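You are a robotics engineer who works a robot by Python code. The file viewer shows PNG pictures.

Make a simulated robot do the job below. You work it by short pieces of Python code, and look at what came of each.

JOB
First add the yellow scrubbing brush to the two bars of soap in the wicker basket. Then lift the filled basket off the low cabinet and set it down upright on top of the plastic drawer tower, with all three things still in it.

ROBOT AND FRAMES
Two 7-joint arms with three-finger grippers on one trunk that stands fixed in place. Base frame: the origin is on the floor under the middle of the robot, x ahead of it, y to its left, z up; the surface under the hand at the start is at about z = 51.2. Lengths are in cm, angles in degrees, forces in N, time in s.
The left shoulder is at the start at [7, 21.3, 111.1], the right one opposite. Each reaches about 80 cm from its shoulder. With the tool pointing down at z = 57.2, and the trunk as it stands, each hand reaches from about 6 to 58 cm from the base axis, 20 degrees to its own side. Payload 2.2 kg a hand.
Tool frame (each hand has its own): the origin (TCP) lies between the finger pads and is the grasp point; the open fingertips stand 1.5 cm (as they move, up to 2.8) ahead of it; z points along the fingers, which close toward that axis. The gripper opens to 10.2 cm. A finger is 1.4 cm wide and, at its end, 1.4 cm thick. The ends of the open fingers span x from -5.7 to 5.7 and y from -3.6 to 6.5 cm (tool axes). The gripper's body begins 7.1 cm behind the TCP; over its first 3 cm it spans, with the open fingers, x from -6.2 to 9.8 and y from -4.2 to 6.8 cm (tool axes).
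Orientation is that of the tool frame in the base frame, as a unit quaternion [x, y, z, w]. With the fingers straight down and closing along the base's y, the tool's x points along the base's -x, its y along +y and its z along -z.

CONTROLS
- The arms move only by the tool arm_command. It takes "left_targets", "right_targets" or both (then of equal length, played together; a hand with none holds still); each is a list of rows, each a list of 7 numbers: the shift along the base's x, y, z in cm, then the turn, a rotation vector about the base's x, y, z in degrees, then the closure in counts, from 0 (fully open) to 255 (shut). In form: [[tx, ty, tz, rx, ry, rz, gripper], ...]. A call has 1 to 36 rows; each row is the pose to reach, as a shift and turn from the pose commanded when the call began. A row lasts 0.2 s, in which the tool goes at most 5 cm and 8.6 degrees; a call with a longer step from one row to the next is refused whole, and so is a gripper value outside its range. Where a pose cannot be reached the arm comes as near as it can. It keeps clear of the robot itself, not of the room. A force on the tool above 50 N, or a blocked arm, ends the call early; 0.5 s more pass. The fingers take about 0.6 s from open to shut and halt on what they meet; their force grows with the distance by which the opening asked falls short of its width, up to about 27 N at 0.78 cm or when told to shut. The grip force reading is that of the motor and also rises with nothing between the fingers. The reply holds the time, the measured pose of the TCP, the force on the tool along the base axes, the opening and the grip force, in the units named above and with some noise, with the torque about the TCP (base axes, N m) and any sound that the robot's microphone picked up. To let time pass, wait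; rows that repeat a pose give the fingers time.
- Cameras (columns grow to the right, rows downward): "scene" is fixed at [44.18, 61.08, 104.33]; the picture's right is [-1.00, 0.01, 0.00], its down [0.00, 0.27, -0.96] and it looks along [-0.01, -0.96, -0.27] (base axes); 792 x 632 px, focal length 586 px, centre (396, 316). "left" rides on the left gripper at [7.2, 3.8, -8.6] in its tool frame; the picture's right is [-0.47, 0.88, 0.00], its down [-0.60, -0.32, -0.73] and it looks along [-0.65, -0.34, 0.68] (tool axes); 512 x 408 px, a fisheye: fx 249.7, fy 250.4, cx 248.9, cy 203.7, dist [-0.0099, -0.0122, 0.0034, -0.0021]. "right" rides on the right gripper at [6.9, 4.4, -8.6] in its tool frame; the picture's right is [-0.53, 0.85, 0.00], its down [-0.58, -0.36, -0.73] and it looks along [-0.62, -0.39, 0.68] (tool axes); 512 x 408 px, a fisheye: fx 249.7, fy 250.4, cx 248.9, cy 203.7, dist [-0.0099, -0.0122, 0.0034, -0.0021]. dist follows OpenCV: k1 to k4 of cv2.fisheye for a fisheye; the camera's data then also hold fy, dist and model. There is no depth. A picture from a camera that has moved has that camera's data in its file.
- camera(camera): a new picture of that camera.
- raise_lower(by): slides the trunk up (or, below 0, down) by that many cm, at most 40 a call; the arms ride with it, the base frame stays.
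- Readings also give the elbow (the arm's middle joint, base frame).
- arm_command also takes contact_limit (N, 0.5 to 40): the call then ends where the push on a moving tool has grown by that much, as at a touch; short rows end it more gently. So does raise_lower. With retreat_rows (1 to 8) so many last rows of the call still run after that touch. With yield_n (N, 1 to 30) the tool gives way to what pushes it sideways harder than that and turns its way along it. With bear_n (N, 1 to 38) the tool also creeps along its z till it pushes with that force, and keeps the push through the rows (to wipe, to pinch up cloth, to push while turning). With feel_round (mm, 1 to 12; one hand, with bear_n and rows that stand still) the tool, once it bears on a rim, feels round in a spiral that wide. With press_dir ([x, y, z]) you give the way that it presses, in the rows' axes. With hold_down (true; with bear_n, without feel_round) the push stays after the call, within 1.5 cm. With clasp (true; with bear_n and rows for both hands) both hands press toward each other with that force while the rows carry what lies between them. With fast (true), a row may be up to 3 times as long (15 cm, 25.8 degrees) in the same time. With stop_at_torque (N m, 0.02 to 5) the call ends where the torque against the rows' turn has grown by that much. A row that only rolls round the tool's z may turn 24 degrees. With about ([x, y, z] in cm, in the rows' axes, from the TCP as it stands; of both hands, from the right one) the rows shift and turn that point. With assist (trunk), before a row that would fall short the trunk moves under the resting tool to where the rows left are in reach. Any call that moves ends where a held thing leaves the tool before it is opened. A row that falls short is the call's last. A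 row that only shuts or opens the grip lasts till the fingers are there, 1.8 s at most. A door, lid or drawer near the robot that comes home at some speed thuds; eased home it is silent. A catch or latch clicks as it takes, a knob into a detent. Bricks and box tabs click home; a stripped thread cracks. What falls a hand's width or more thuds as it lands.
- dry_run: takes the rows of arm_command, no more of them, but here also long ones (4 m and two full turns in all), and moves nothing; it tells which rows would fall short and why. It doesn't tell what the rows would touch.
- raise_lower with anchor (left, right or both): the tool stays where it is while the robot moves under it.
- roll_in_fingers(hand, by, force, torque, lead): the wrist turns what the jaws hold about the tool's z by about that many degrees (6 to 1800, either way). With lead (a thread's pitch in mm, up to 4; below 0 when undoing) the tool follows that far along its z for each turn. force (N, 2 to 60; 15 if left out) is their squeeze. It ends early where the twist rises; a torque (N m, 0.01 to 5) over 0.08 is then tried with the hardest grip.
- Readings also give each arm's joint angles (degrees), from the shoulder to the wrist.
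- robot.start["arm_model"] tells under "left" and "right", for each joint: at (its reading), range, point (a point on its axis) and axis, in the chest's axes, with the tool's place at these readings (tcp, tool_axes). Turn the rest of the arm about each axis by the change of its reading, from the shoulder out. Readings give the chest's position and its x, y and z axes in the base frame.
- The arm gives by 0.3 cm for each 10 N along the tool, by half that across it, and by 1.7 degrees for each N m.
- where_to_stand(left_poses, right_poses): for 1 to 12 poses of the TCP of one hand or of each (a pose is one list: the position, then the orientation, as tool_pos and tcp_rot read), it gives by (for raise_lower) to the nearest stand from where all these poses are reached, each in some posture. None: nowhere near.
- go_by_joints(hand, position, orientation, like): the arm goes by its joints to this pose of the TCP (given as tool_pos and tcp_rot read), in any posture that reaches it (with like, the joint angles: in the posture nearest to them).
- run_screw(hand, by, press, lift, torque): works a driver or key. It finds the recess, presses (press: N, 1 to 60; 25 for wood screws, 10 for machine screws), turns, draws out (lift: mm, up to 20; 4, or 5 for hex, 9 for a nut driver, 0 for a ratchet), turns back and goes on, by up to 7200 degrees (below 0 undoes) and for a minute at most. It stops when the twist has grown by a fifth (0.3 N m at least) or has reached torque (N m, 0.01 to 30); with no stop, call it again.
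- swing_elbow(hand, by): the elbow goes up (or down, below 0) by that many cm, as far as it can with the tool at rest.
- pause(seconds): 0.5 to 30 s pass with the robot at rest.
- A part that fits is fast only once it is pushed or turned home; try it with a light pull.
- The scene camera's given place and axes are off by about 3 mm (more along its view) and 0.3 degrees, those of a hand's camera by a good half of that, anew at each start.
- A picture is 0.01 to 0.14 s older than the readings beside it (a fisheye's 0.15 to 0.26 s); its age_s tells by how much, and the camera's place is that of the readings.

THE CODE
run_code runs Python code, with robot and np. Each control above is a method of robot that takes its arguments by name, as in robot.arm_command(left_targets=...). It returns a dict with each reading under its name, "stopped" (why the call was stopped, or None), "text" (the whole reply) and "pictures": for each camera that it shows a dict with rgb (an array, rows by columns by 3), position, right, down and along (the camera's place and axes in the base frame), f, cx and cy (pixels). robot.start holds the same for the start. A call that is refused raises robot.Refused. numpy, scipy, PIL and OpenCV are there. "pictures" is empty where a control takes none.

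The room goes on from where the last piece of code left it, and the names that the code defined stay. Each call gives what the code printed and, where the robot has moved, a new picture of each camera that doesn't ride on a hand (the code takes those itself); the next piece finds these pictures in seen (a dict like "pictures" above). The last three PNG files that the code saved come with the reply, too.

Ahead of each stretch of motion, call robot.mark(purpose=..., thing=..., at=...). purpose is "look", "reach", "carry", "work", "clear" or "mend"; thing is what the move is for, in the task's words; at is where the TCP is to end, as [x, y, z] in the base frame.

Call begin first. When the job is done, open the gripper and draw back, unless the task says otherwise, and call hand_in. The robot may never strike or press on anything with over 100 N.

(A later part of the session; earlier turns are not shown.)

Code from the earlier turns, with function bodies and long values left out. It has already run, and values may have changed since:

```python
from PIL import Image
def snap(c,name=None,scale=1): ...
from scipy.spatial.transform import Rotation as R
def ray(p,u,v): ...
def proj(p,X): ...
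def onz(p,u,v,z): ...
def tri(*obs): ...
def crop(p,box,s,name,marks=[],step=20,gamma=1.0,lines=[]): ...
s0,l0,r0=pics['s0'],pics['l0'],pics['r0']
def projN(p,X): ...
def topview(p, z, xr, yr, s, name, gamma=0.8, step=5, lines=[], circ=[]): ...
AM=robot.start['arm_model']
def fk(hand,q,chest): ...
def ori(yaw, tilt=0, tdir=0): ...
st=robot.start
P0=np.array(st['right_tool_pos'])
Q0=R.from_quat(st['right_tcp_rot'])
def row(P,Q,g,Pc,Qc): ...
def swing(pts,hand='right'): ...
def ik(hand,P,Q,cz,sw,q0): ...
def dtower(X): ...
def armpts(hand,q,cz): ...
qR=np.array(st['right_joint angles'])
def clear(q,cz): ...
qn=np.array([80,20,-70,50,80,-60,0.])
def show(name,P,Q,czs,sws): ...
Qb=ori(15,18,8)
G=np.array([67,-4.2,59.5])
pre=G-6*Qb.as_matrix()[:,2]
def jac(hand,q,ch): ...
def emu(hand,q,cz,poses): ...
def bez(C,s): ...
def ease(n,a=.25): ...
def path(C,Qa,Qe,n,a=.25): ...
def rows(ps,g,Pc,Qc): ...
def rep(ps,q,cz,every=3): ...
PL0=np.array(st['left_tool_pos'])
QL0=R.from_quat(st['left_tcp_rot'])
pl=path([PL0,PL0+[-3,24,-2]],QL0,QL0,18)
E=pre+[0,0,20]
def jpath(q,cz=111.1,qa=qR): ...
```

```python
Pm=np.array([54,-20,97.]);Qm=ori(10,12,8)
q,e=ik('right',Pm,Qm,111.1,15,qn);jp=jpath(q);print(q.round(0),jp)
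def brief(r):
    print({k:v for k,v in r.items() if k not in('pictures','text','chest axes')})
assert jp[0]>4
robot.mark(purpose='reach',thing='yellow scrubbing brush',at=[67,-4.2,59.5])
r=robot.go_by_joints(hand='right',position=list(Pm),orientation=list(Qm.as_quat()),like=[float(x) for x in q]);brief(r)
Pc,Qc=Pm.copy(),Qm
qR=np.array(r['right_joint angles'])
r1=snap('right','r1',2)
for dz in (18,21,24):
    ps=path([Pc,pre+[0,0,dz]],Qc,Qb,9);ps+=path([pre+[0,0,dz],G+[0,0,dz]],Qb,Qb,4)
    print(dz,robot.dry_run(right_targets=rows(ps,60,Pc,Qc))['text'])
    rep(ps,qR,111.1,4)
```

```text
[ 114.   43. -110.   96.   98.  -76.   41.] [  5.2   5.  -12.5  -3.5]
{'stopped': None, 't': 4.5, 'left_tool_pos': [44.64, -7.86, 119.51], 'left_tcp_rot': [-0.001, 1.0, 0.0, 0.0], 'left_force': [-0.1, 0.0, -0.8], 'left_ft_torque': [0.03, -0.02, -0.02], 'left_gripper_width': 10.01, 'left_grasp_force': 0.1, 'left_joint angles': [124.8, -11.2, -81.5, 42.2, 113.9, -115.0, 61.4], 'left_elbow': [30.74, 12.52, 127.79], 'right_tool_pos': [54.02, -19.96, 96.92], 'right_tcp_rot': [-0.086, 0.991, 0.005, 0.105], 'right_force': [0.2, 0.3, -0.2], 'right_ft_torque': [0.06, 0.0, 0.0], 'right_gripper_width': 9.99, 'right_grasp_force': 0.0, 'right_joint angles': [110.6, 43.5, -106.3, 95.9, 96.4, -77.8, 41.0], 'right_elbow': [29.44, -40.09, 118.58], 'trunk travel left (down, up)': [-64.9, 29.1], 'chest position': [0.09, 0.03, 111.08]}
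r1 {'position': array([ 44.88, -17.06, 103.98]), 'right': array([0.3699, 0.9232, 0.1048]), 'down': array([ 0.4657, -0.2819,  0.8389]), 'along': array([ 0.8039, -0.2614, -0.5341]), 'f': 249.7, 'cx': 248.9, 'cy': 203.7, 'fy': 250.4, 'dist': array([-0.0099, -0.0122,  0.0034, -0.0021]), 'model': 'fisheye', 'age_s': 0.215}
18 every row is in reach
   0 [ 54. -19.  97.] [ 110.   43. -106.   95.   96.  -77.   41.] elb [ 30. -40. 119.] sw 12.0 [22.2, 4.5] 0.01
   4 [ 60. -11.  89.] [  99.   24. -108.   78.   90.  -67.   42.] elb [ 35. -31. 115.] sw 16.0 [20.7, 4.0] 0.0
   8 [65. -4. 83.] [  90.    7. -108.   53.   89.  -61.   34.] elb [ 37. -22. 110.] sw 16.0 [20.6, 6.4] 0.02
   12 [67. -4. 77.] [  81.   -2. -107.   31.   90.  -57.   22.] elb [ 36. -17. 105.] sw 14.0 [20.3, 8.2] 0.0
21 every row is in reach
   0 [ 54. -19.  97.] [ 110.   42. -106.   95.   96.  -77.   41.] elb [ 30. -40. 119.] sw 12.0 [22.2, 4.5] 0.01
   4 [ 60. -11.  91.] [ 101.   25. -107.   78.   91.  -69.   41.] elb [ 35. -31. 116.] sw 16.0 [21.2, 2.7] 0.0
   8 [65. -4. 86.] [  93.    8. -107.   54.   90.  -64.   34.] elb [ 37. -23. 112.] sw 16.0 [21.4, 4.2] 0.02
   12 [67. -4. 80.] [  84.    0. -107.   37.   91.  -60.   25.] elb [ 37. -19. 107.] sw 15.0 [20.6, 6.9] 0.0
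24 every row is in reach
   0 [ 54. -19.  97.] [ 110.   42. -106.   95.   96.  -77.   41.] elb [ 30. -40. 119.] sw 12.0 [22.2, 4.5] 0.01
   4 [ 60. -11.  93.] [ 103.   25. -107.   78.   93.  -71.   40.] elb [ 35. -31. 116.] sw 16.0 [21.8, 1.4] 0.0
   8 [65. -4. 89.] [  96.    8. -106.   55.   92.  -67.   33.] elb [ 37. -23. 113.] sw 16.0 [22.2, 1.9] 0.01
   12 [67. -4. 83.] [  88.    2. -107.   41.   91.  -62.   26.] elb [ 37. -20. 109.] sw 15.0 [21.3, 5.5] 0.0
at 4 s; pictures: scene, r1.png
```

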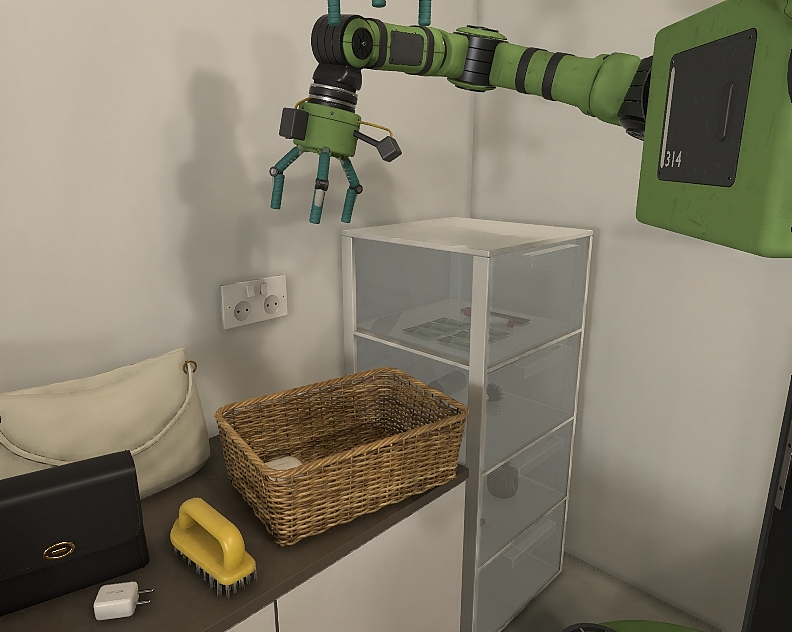

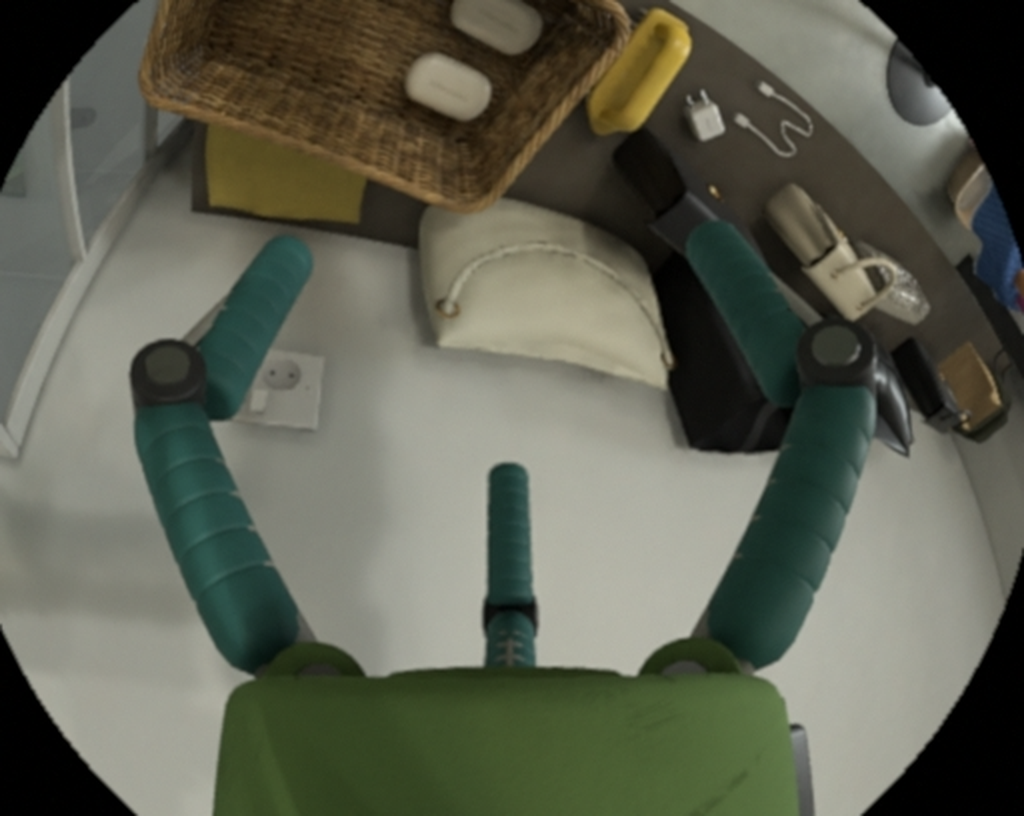

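```python
ps=path([Pc,pre+[0,0,18]],Qc,Qb,9)
pl=path([PL0,PL0+[-2,22,0]],QL0,QL0,9)
kw=dict(right_targets=rows(ps,np.linspace(10,75,9),Pc,Qc),left_targets=rows(pl,0,PL0,QL0))
t=robot.dry_run(**kw)['text'];print(t)
if 'every' in t:
    r=robot.arm_command(**kw);brief(r)
    Pc,Qc=ps[-1]
    qR=np.array(r['right_joint angles']);qL=np.array(r['left_joint angles'])
    r2=snap('right','r2',2);l2=snap('left','l2',2)
```

```text
every row is in reach
{'stopped': None, 't': 6.9, 'left_tool_pos': [42.66, 14.19, 119.39], 'left_tcp_rot': [-0.001, 1.0, 0.0, 0.0], 'left_force': [-0.3, 0.7, 0.2], 'left_ft_torque': [0.01, -0.01, 0.01], 'left_gripper_width': 10.01, 'left_grasp_force': 0.1, 'left_joint angles': [136.1, 30.9, -99.7, 84.1, 128.3, -108.0, 56.1], 'left_elbow': [26.68, 34.33, 130.66], 'right_tool_pos': [65.16, -4.46, 83.23], 'right_tcp_rot': [-0.128, 0.979, 0.0, 0.156], 'right_force': [-0.9, 0.0, 0.4], 'right_ft_torque': [0.02, 0.04, -0.02], 'right_gripper_width': 6.93, 'right_grasp_force': 0.1, 'right_joint angles': [89.4, 7.4, -107.1, 53.2, 87.8, -61.9, 34.2], 'right_elbow': [37.17, -22.4, 109.98], "left joints allow a turn about the tool's z of": [230.0, -140.0], "right joints allow a turn about the tool's z of": [140.0, -200.0], 'trunk travel left (down, up)': [-64.9, 29.1], 'chest position': [0.09, 0.02, 111.05]}
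r2 {'position': array([55.07, -2.35, 89.17]), 'right': array([0.2776, 0.9518, 0.1303]), 'down': array([ 0.3973, -0.2372,  0.8865]), 'along': array([ 0.8746, -0.1944, -0.4441]), 'f': 249.7, 'cx': 248.9, 'cy': 203.7, 'fy': 250.4, 'dist': array([-0.0099, -0.0122,  0.0034, -0.0021]), 'model': 'fisheye', 'age_s': 0.223}
l2 {'position': array([ 35.42,  17.95, 127.9 ]), 'right': array([ 0.4644,  0.8857, -0.0009]), 'down': array([ 0.604 , -0.316 ,  0.7316]), 'along': array([ 0.6477, -0.3402, -0.6817]), 'f': 249.7, 'cx': 248.9, 'cy': 203.7, 'fy': 250.4, 'dist': array([-0.0099, -0.0122,  0.0034, -0.0021]), 'model': 'fisheye', 'age_s': 0.189}
at 7 s; pictures: scene, r2.png, l2.png
```

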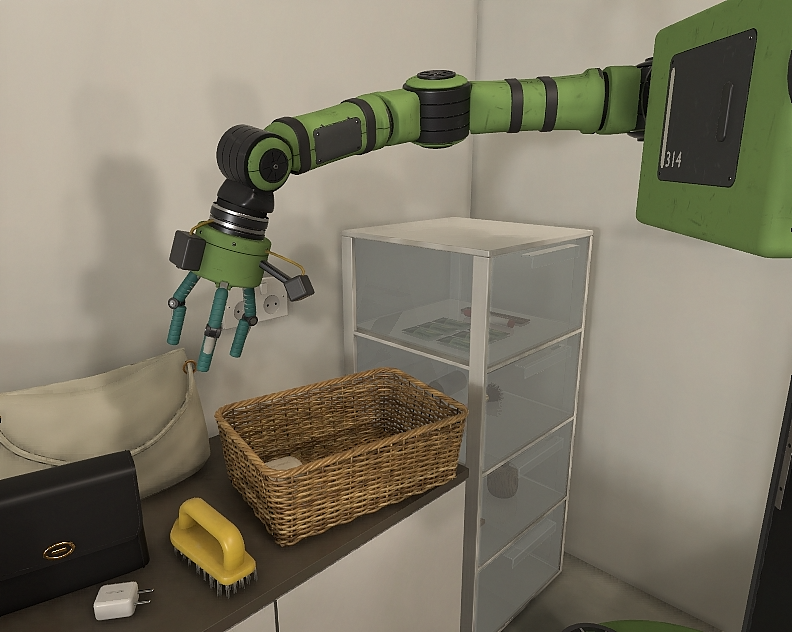

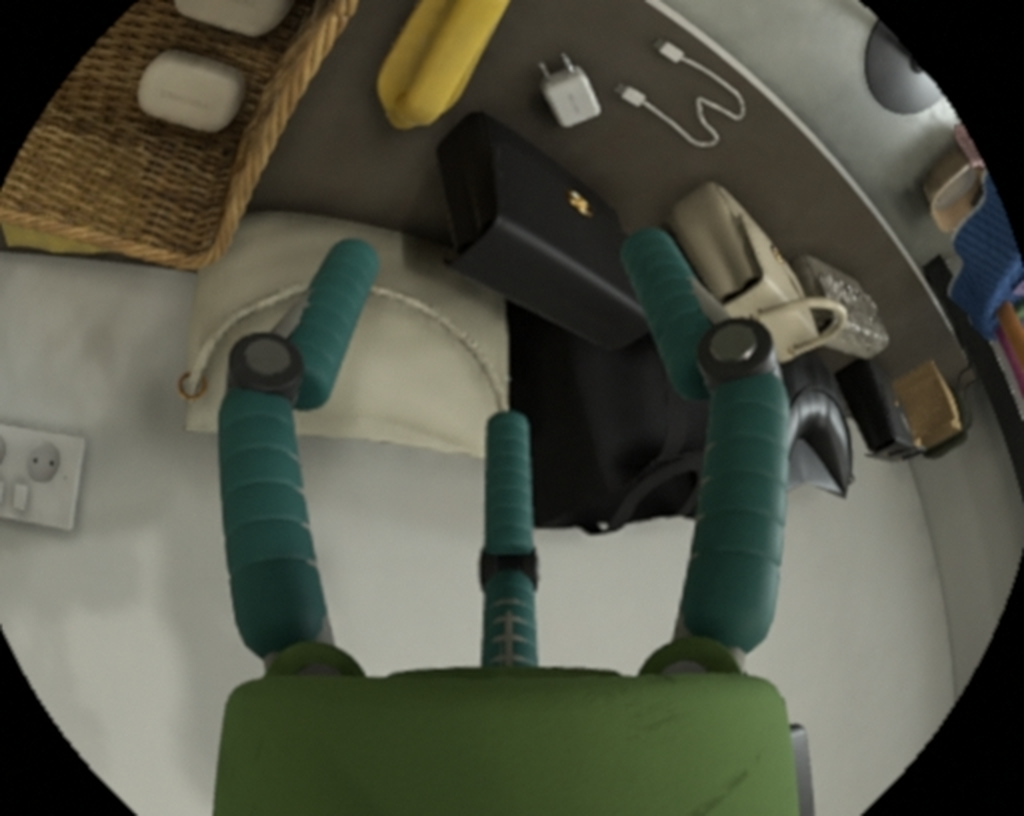

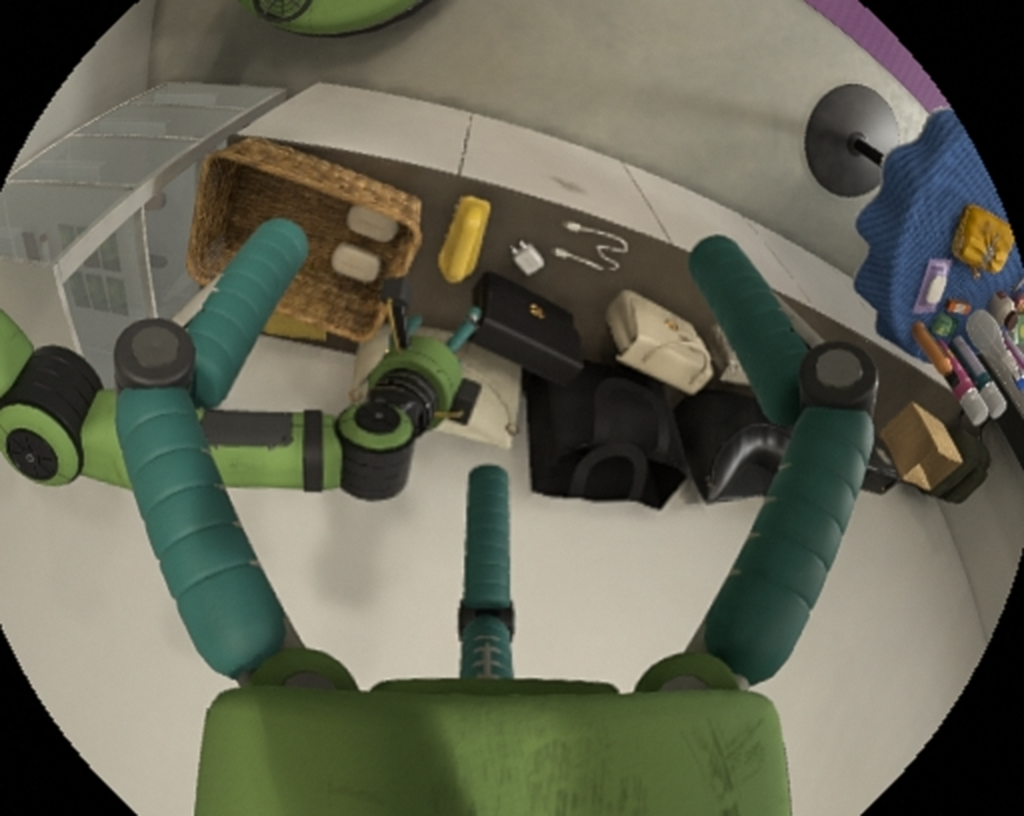

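```python
def multi(ps_,z,xr,yr,s,name,**k):
    ims=[]
    for p in ps_:
        topview(p,z,xr,yr,s,'/tmp/t',**k);ims.append(np.array(Image.open('/tmp/t.png')))
    n=len(ims)
    if n==4: a=np.vstack([np.hstack(ims[:2]),np.hstack(ims[2:])])
    else: a=np.hstack(ims)
    Image.fromarray(a).save(name+'.png')
hl=[[(62.7,-0.6),(70.7,-8.6)]]
multi([s0,l0,r1,r2],59.4,(56,78),(-16,6),26,'a',step=2,lines=hl)
multi([s0,l0,r1,r2],64.4,(28,76),(-48,-2),14,'b',step=5)
```

```text
at 7 s; pictures: a.png, t.png, b.png
```

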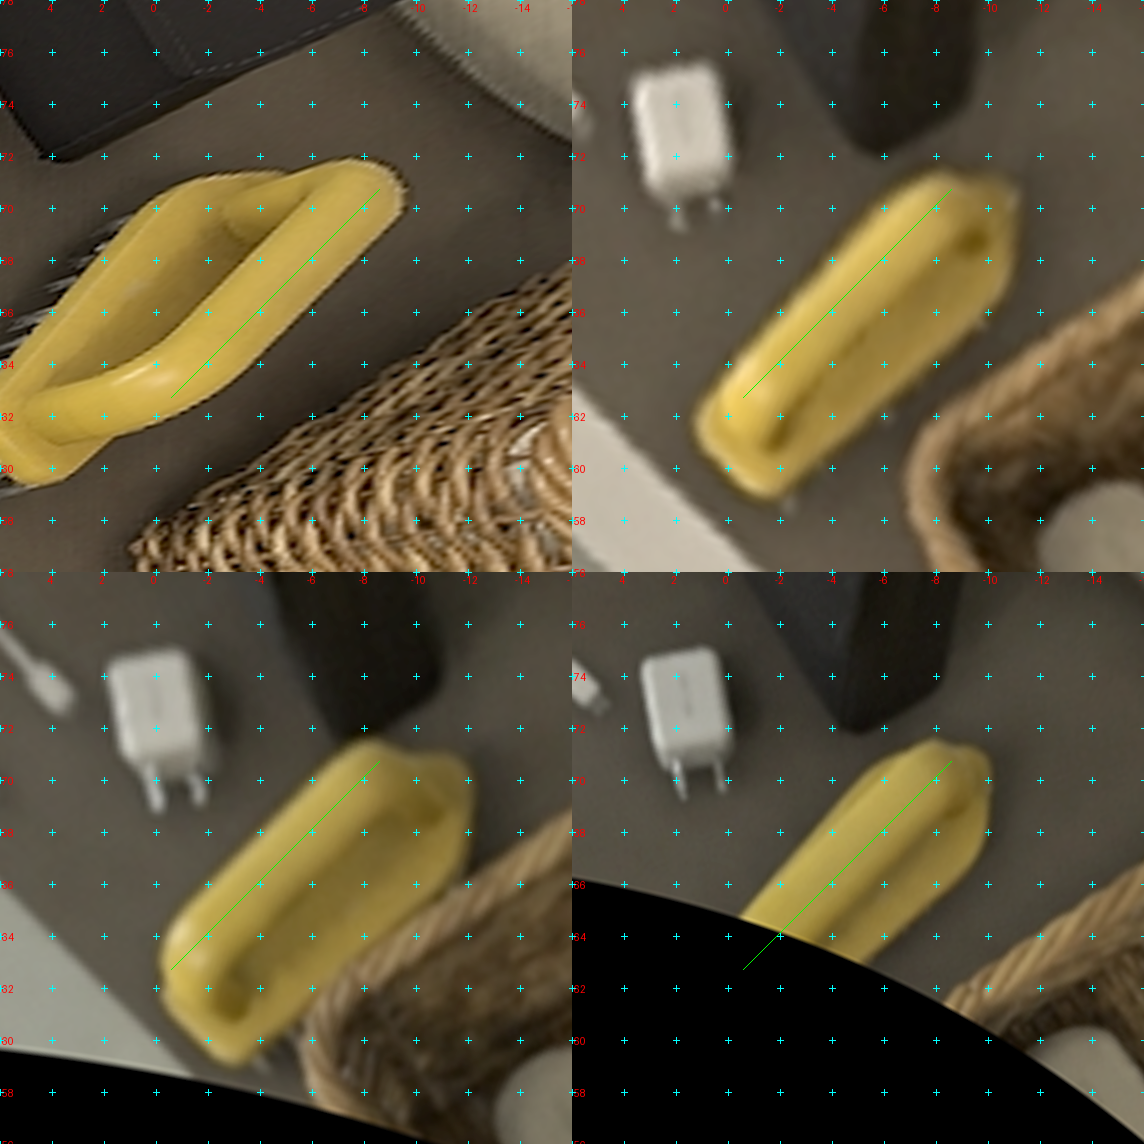

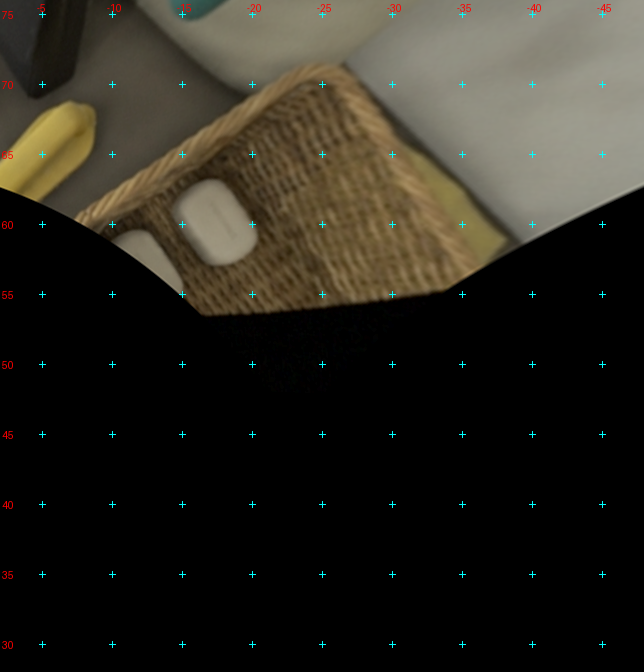

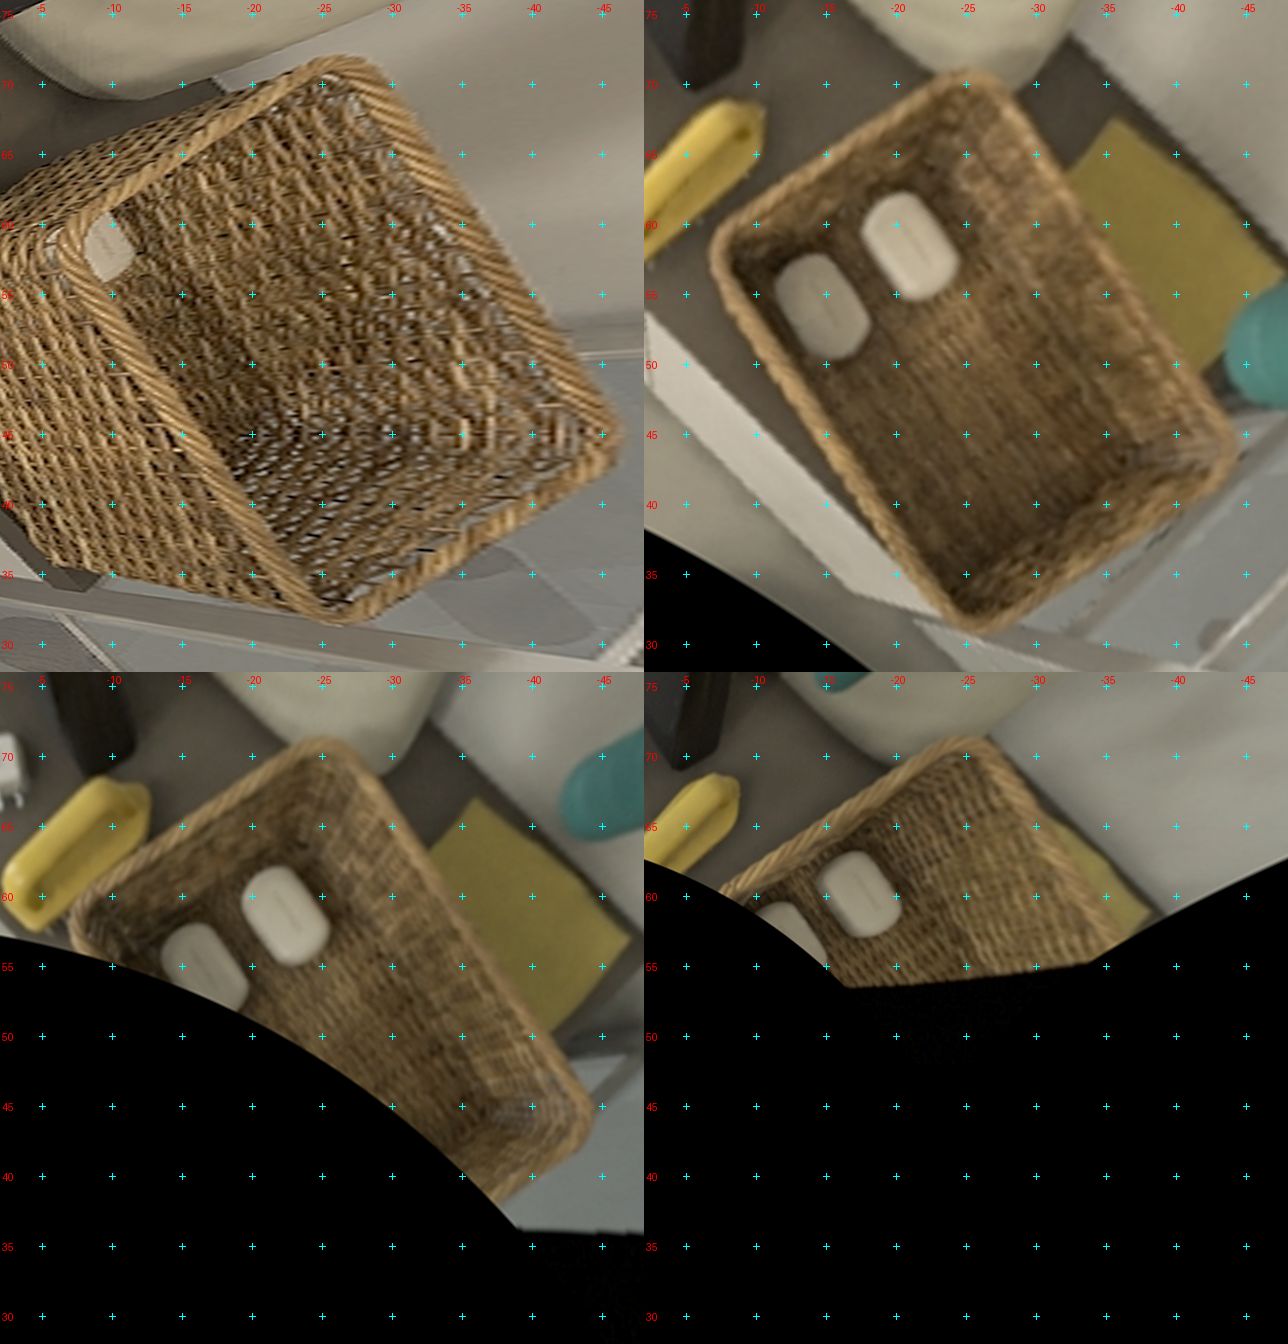

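```python
ang=np.radians(33.7);bu=np.array([np.cos(ang),np.sin(ang),0]);bn=np.array([-np.sin(ang),np.cos(ang),0]);BC=np.array([51.3,-25.8,51.2])
def rrect(a,b,rc,z,n=400):
    t=np.linspace(0,2*np.pi,41);pts=[]
    for k,(sx,sy) in enumerate([(1,1),(-1,1),(-1,-1),(1,-1)]):
        for t in np.linspace(k*np.pi/2,(k+1)*np.pi/2,8): pts.append([sx*(a-rc)+rc*np.cos(t),sy*(b-rc)+rc*np.sin(t),z])
    pts=np.array(pts+[pts[0]]);L=np.r_[0,np.cumsum(np.linalg.norm(np.diff(pts,axis=0),axis=1))]
    s=np.linspace(0,L[-1],n);return np.array([np.interp(s,L,pts[:,i]) for i in range(3)]).T
BM=np.array([bu,bn,[0,0,1]]).T
rimL=rrect(17.15,12.1,2.2,13.2)
rim=BC+rimL@BM.T
wall=np.vstack([BC+rrect(17.15-.11*d,12.1-.11*d,2.2,13.2-d)@BM.T for d in np.arange(1,13,.4)])
def grip_pts(P,Q,w):
    r_=w/2+.7;tip=-3.1+np.sqrt(5.9**2-(r_-2.1)**2);X=[];rad=[]
    for a in np.radians([90,210,330]):
        d=np.array([np.cos(a),np.sin(a),0])
        for z in np.linspace(tip-4.5,tip-.4,10): X.append(d*r_+[0,0,z]);rad.append(.7)
        for s in np.linspace(0,1,8): X.append((d*(r_+.85)+[0,0,tip-4.8])*(1-s)+s*(d*3.4+[0,0,-7.9]));rad.append(.85)
    for a in np.linspace(0,6.28,40): X.append([4*np.cos(a),4*np.sin(a),-8.2]);rad.append(.3)
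    X.append([7.8,5,-9.7]);rad.append(2.2)
    return P+Q.apply(np.array(X)),np.array(rad)
H=np.array([66.6,-4.5,59.3]);hd=np.array([1,-1,0])/2**.5;hn=np.array([1,1,0])/2**.5
hp=np.array([H+hd*s+hn*t for s in np.linspace(-5,5,50) for t in(-.55,0,.55)])
def cl(P,Q,w):
    X,r_=grip_pts(P,Q,w);f=lambda Y,rr:round(float((np.linalg.norm(X[:,None]-Y[None],axis=2).min(1)-r_-rr).min()),2)
    return dict(rim=f(rim,.7),wall=f(wall,.4),handle=f(hp,.78),low=round(float((X[:,2]-r_).min()),2))
for dz in (15,16,17,18,19): print(dz,cl(Pc-[0,0,dz],Qb,6.95))
tz=Qb.as_matrix()[:,2]
G=H+hn*.75+[0,0,.15]
for w in (6.95,6.2,4):
  for d in (5,4,3,2,1,0): print(w,d,cl(G-d*tz,Qb,w))
print(G,Qb.apply([np.cos(np.radians(330)),np.sin(np.radians(330)),0])@hd)
print(robot.dry_run(right_targets=rows(path([Pc,G+[0,0,17]],Qc,Qb,4),90,Pc,Qc))['text'])
```

```text
15 {'rim': 1.57, 'wall': 2.39, 'handle': 5.43, 'low': 64.55}
16 {'rim': 1.29, 'wall': 1.97, 'handle': 4.44, 'low': 63.55}
17 {'rim': 1.01, 'wall': 1.69, 'handle': 3.46, 'low': 62.55}
18 {'rim': 0.45, 'wall': 1.41, 'handle': 2.49, 'low': 61.55}
19 {'rim': -0.39, 'wall': 0.8, 'handle': 1.54, 'low': 60.55}
6.95 5 {'rim': 0.01, 'wall': 1.08, 'handle': 1.75, 'low': 60.55}
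6.95 4 {'rim': 0.07, 'wall': 0.68, 'handle': 1.13, 'low': 59.6}
6.95 3 {'rim': 0.36, 'wall': 0.75, 'handle': 0.78, 'low': 58.65}
6.95 2 {'rim': 0.65, 'wall': 1.04, 'handle': 0.76, 'low': 57.7}
6.95 1 {'rim': 0.9, 'wall': 1.33, 'handle': 0.76, 'low': 56.75}
6.95 0 {'rim': 1.17, 'wall': 1.6, 'handle': 0.75, 'low': 55.8}
6.2 5 {'rim': 0.34, 'wall': 1.32, 'handle': 1.58, 'low': 60.52}
6.2 4 {'rim': 0.45, 'wall': 1.02, 'handle': 0.95, 'low': 59.57}
6.2 3 {'rim': 0.67, 'wall': 1.14, 'handle': 0.6, 'low': 58.62}
6.2 2 {'rim': 0.87, 'wall': 1.36, 'handle': 0.58, 'low': 57.67}
6.2 1 {'rim': 1.07, 'wall': 1.56, 'handle': 0.58, 'low': 56.72}
6.2 0 {'rim': 1.28, 'wall': 1.76, 'handle': 0.57, 'low': 55.77}
4 5 {'rim': 1.4, 'wall': 2.22, 'handle': 1.23, 'low': 60.59}
4 4 {'rim': 1.42, 'wall': 2.08, 'handle': 0.5, 'low': 59.63}
4 3 {'rim': 1.45, 'wall': 2.11, 'handle': -0.01, 'low': 58.68}
4 2 {'rim': 1.49, 'wall': 2.15, 'handle': -0.07, 'low': 57.73}
4 1 {'rim': 1.51, 'wall': 2.18, 'handle': -0.07, 'low': 56.78}
4 0 {'rim': 1.52, 'wall': 2.19, 'handle': -0.06, 'low': 55.83}
[67.13033009 -3.96966991 59.45      ] 0.023523748075625517
every row is in reach
at 7 s; pictures: scene
```

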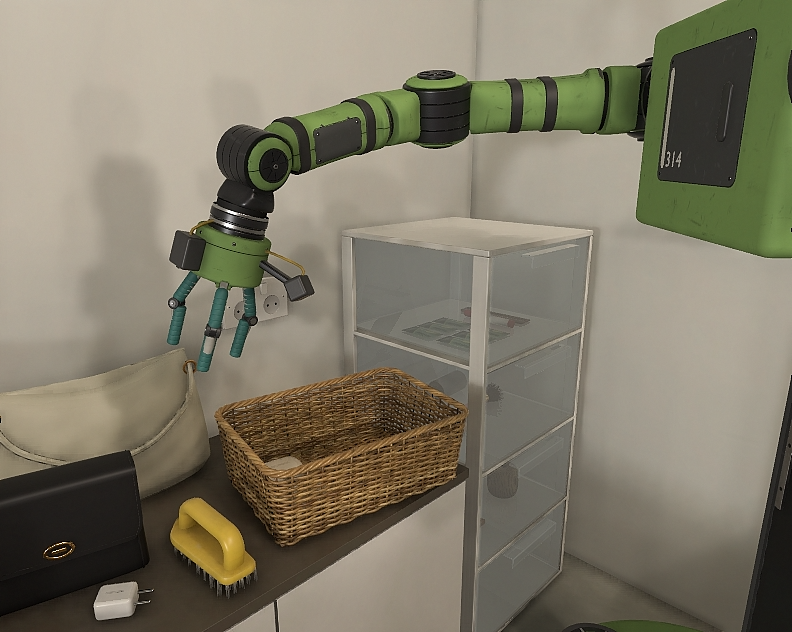

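```python
r=robot.raise_lower(by=-17);brief(r)
Pc=Pc-[0,0,17]
r3=snap('right','r3',2);s3=robot.camera(camera='scene')['pictures']['scene']
hl3=[[H-hd*4.5+hn*t,H+hd*4.5+hn*t] for t in(-1.3,1.3)]
X,_=grip_pts(np.array(r['right_tool_pos']),R.from_quat(r['right_tcp_rot']),r['right_gripper_width'])
crop(r3,(110,0,400,300),4,'r3',lines=hl3+[list(rim[::4])],marks=list(X[:54:3]),gamma=.8)
crop(s3,(130,340,350,610),4,'b',lines=hl3+[list(rim[::4])],marks=list(X[:54:3]))
```

```text
{'stopped': None, 't': 9.8, 'left_tool_pos': [42.71, 14.14, 102.43], 'left_tcp_rot': [0.0, 1.0, 0.0, 0.0], 'left_force': [1.0, -0.1, 0.8], 'left_ft_torque': [0.0, 0.02, -0.03], 'left_gripper_width': 10.01, 'left_grasp_force': 0.1, 'left_joint angles': [136.2, 30.8, -99.9, 84.0, 128.4, -108.0, 56.0], 'left_elbow': [26.42, 34.25, 113.28], 'right_tool_pos': [65.09, -4.56, 66.4], 'right_tcp_rot': [-0.128, 0.979, 0.001, 0.157], 'right_force': [0.2, -1.3, -0.5], 'right_ft_torque': [0.01, -0.02, 0.02], 'right_gripper_width': 6.93, 'right_grasp_force': 0.1, 'right_joint angles': [89.9, 7.2, -108.2, 53.3, 88.9, -61.3, 34.2], 'right_elbow': [37.33, -22.58, 93.2], 'trunk travel left (down, up)': [-47.9, 46.1], 'chest position': [0.03, -0.03, 94.1]}
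r3 {'position': array([55.1 , -2.25, 72.36]), 'right': array([0.2761, 0.9521, 0.1316]), 'down': array([ 0.3975, -0.2378,  0.8863]), 'along': array([ 0.8751, -0.1924, -0.4441]), 'f': 249.7, 'cx': 248.9, 'cy': 203.7, 'fy': 250.4, 'dist': array([-0.0099, -0.0122,  0.0034, -0.0021]), 'model': 'fisheye', 'age_s': 0.22}
at 10 s; pictures: scene, r3.png, b.png
```

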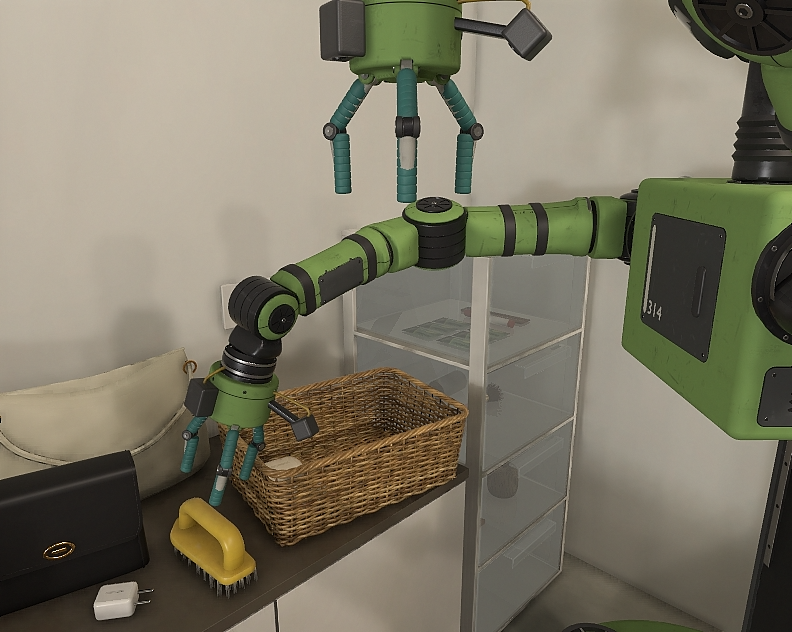

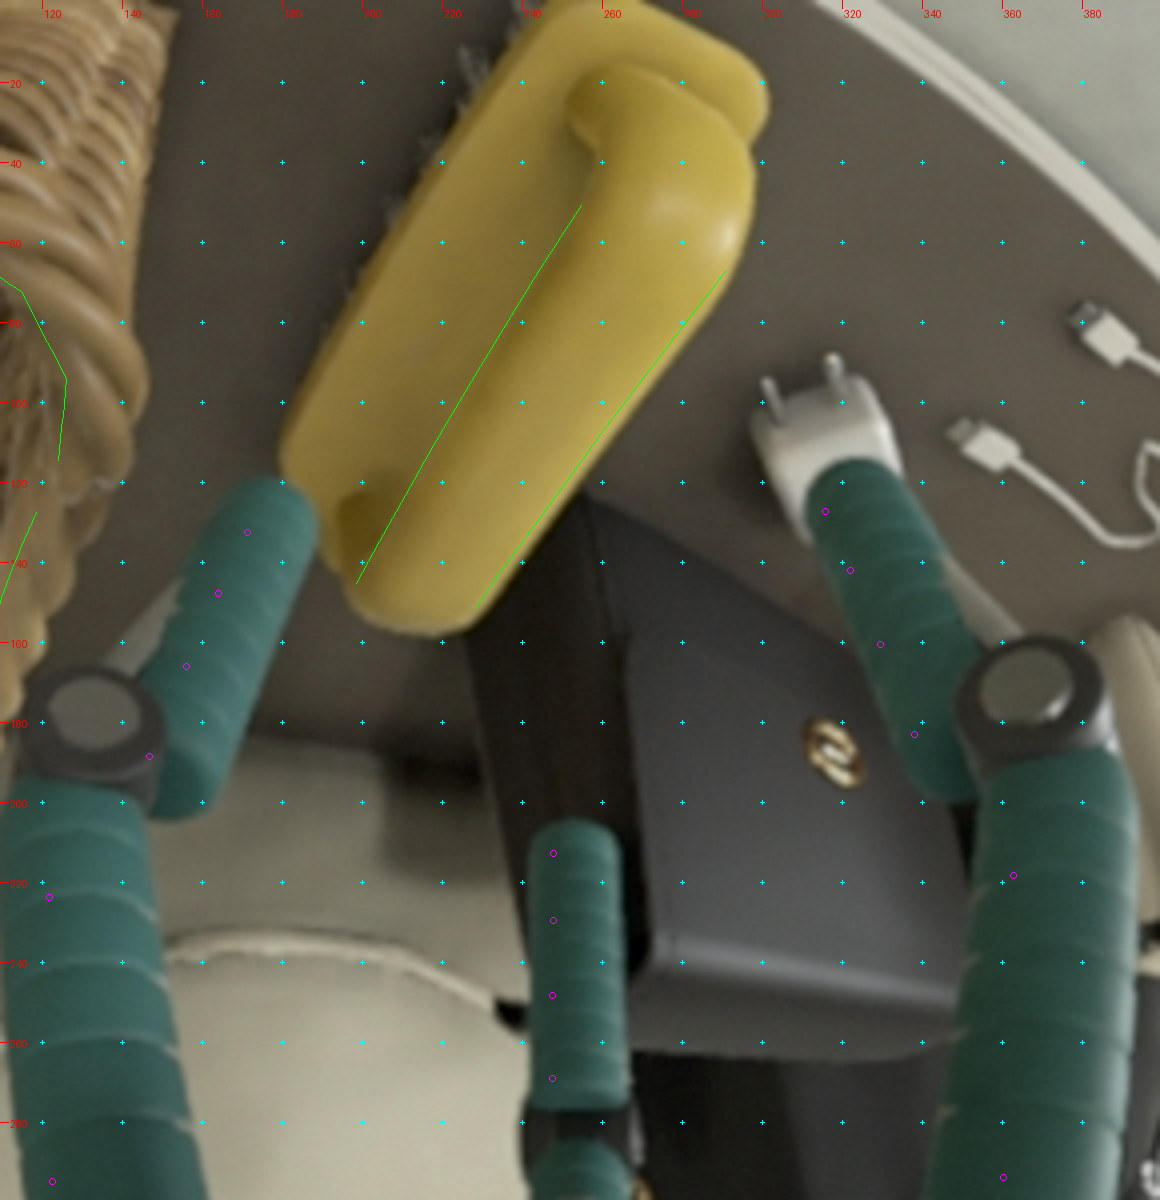

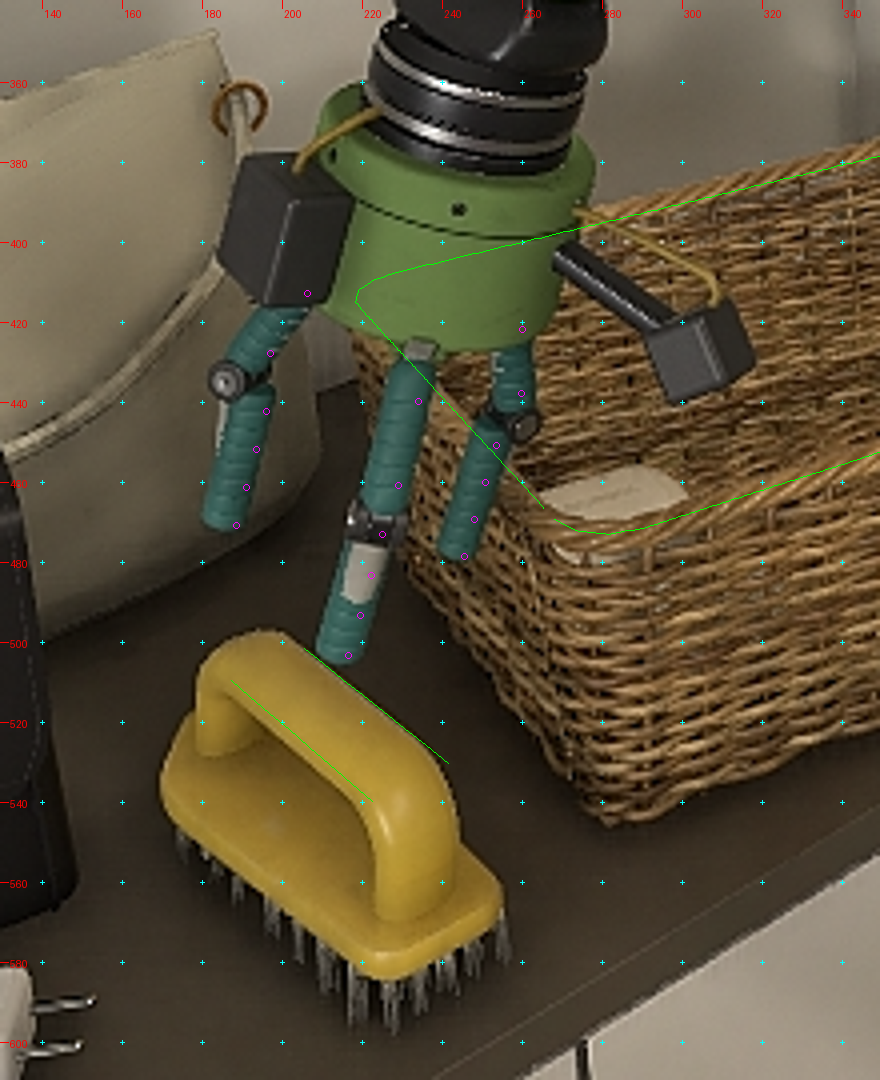

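```python
G=H+hn*.6+[0,0,.1]
ps=path([Pc,G-5.3*tz+.9*hn,G],Qc,Qb,6)
print([cl(P,Q,6.3) for P,Q in ps])
rw=rows(ps,90,Pc,Qc)+rows([ps[-1]]*3,[140,200,255],Pc,Qc)
r=robot.arm_command(right_targets=rw);brief(r)
Pc=G.copy()
r4=snap('right','r4',2);s4=robot.camera(camera='scene')['pictures']['scene']
crop(s4,(130,380,350,620),4,'b',lines=hl3)
```

```text
[{'rim': 1.19, 'wall': 2.14, 'handle': 2.96, 'low': 62.07}, {'rim': 0.64, 'wall': 1.62, 'handle': 1.91, 'low': 60.72}, {'rim': 0.77, 'wall': 1.26, 'handle': 1.03, 'low': 59.2}, {'rim': 0.97, 'wall': 1.46, 'handle': 0.74, 'low': 57.66}, {'rim': 1.11, 'wall': 1.56, 'handle': 0.53, 'low': 56.24}, {'rim': 1.12, 'wall': 1.59, 'handle': 0.44, 'low': 55.72}]
{'stopped': None, 't': 12.7, 'left_tool_pos': [42.71, 14.16, 102.4], 'left_tcp_rot': [-0.001, 1.0, 0.0, 0.0], 'left_force': [0.0, 0.3, -0.5], 'left_mean force': [0.09, 0.07, -0.12], 'left_ft_torque': [-0.03, 0.02, 0.01], 'left_gripper_width': 10.01, 'left_grasp_force': 0.0, 'left_joint angles': [136.2, 30.8, -99.9, 84.0, 128.4, -107.9, 56.0], 'left_elbow': [26.13, 34.24, 113.6], 'right_tool_pos': [66.91, -4.05, 59.33], 'right_tcp_rot': [-0.128, 0.979, 0.001, 0.156], 'right_force': [0.0, 0.2, -0.5], 'right_mean force': [0.25, -0.17, -0.14], 'right_ft_torque': [0.01, 0.0, 0.02], 'right_gripper_width': 0.01, 'right_grasp_force': 27.8, 'right_joint angles': [78.7, -3.4, -105.4, 28.1, 89.2, -57.0, 20.6], 'right_elbow': [36.43, -16.76, 87.59], "right joints allow a turn about the tool's z of": [150.0, -190.0], 'trunk travel left (down, up)': [-47.9, 46.1], 'chest position': [0.03, -0.03, 94.09]}
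r4 {'position': array([56.95, -1.94, 65.53]), 'right': array([0.2757, 0.9521, 0.1323]), 'down': array([ 0.398 , -0.2383,  0.886 ]), 'along': array([ 0.875 , -0.1916, -0.4446]), 'f': 249.7, 'cx': 248.9, 'cy': 203.7, 'fy': 250.4, 'dist': array([-0.0099, -0.0122,  0.0034, -0.0021]), 'model': 'fisheye', 'age_s': 0.226}
at 13 s; pictures: scene, r4.png, b.png
```

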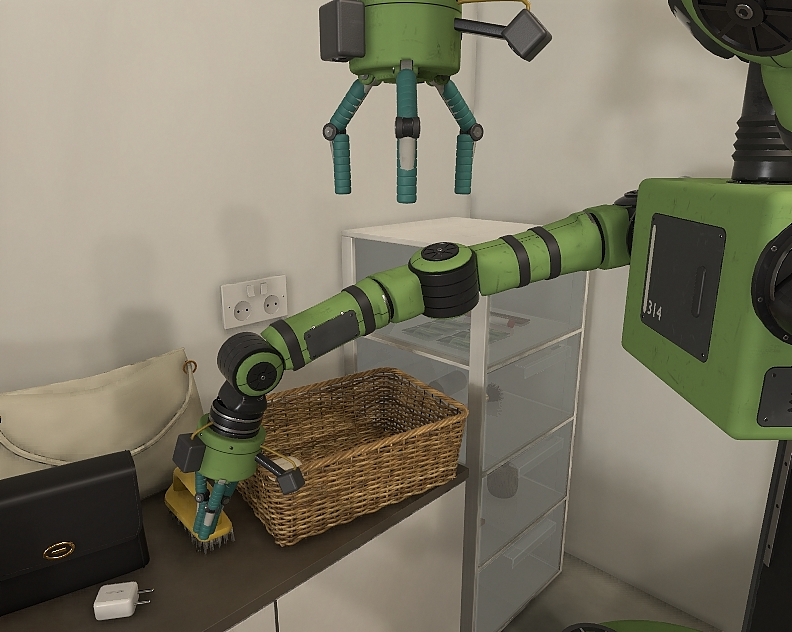

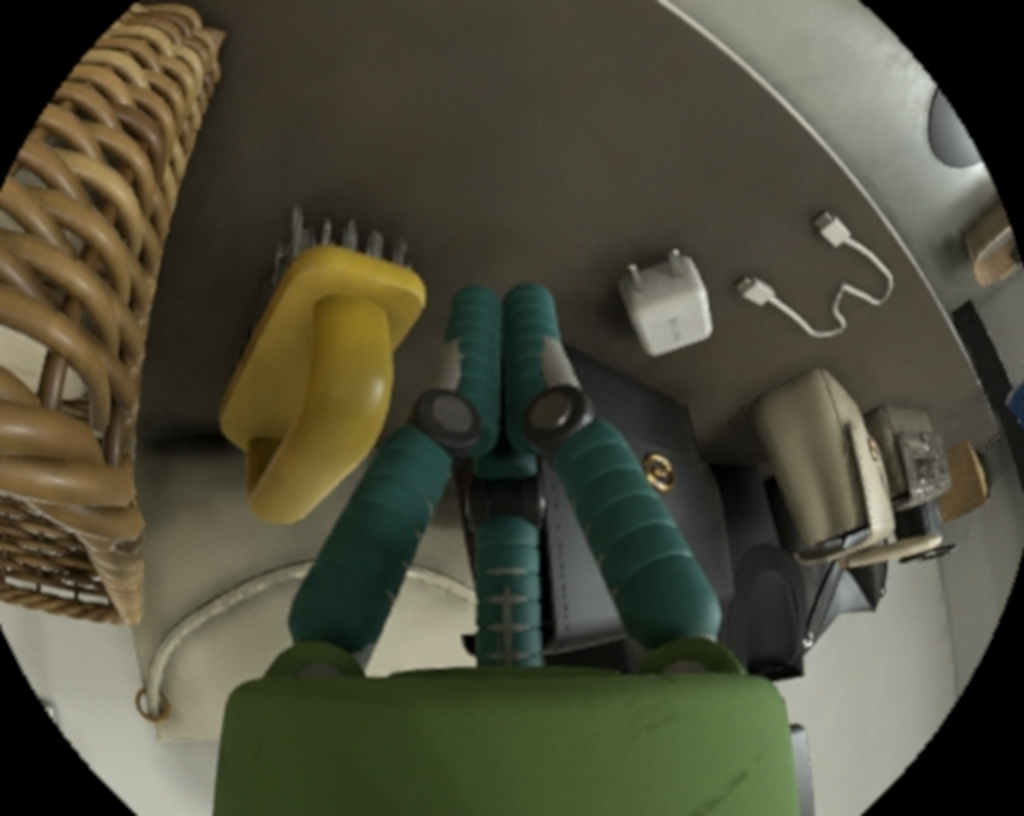

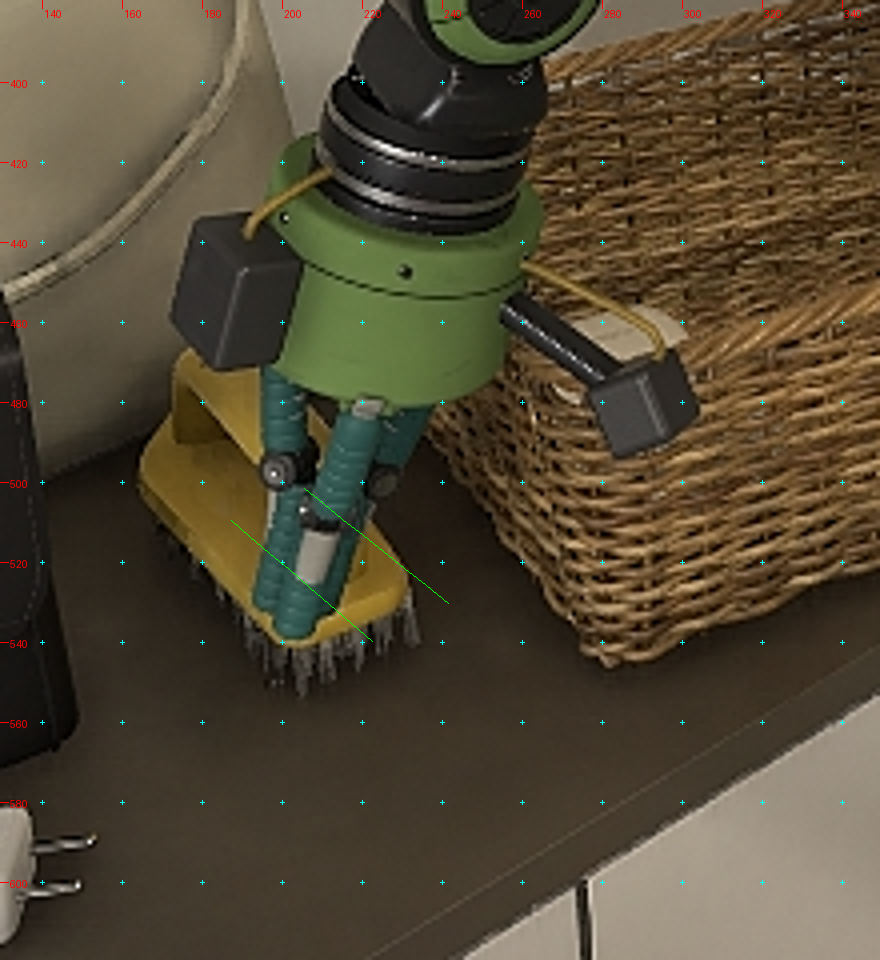

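```python
print(r['text'])
l4=robot.camera(camera='left')['pictures']['left']
multi([s4,l4,r4],59.3,(60,86),(-28,-2),20,'a',step=2)
multi([s4,l4,r4],54.6,(60,86),(-28,-2),20,'b',step=2)
d=np.abs(s4['rgb'].astype(int)-s0['rgb']).sum(2)
Image.fromarray(np.clip(d*2,0,255).astype(np.uint8)[330:,:500]).resize((1250,755)).save('c.png')
for n in 'ab': Image.open(n+'.png').copy().save(n+'.png')
for uv in [(205,553),(234,541)]: print(onz(s4,*uv,51.2))
```

```text
t: 12.7
left_tool_pos: [42.71, 14.16, 102.4]
left_tcp_rot: [-0.001, 1.0, 0.0, 0.0]
left_force: [0.0, 0.3, -0.5]
left_mean force: [0.09, 0.07, -0.12]
left_ft_torque: [-0.03, 0.02, 0.01]
left_gripper_width: 10.01
left_grasp_force: 0.0
left_joint angles: [136.2, 30.8, -99.9, 84.0, 128.4, -107.9, 56.0]
left_elbow: [26.13, 34.24, 113.6]
right_tool_pos: [66.91, -4.05, 59.33]
right_tcp_rot: [-0.128, 0.979, 0.001, 0.156]
right_force: [0.0, 0.2, -0.5]
right_mean force: [0.25, -0.17, -0.14]
right_ft_torque: [0.01, 0.0, 0.02]
right_gripper_width: 0.01
right_grasp_force: 27.8
right_joint angles: [78.7, -3.4, -105.4, 28.1, 89.2, -57.0, 20.6]
right_elbow: [36.43, -16.76, 87.59]
right joints allow a turn about the tool's z of: [150.0, -190.0]
trunk travel left (down, up): [-47.9, 46.1]
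chest position: [0.03, -0.03, 94.09]
chest axes: [[1.0, 0.0, 0.0], [0.0, 1.0, 0.0], [0.0, 0.0, 1.0]]
[69.64095742 -8.64239385 51.2       ]
[ 66.29256762 -11.20467958  51.2       ]
at 13 s; pictures: c.png, a.png, b.png
```

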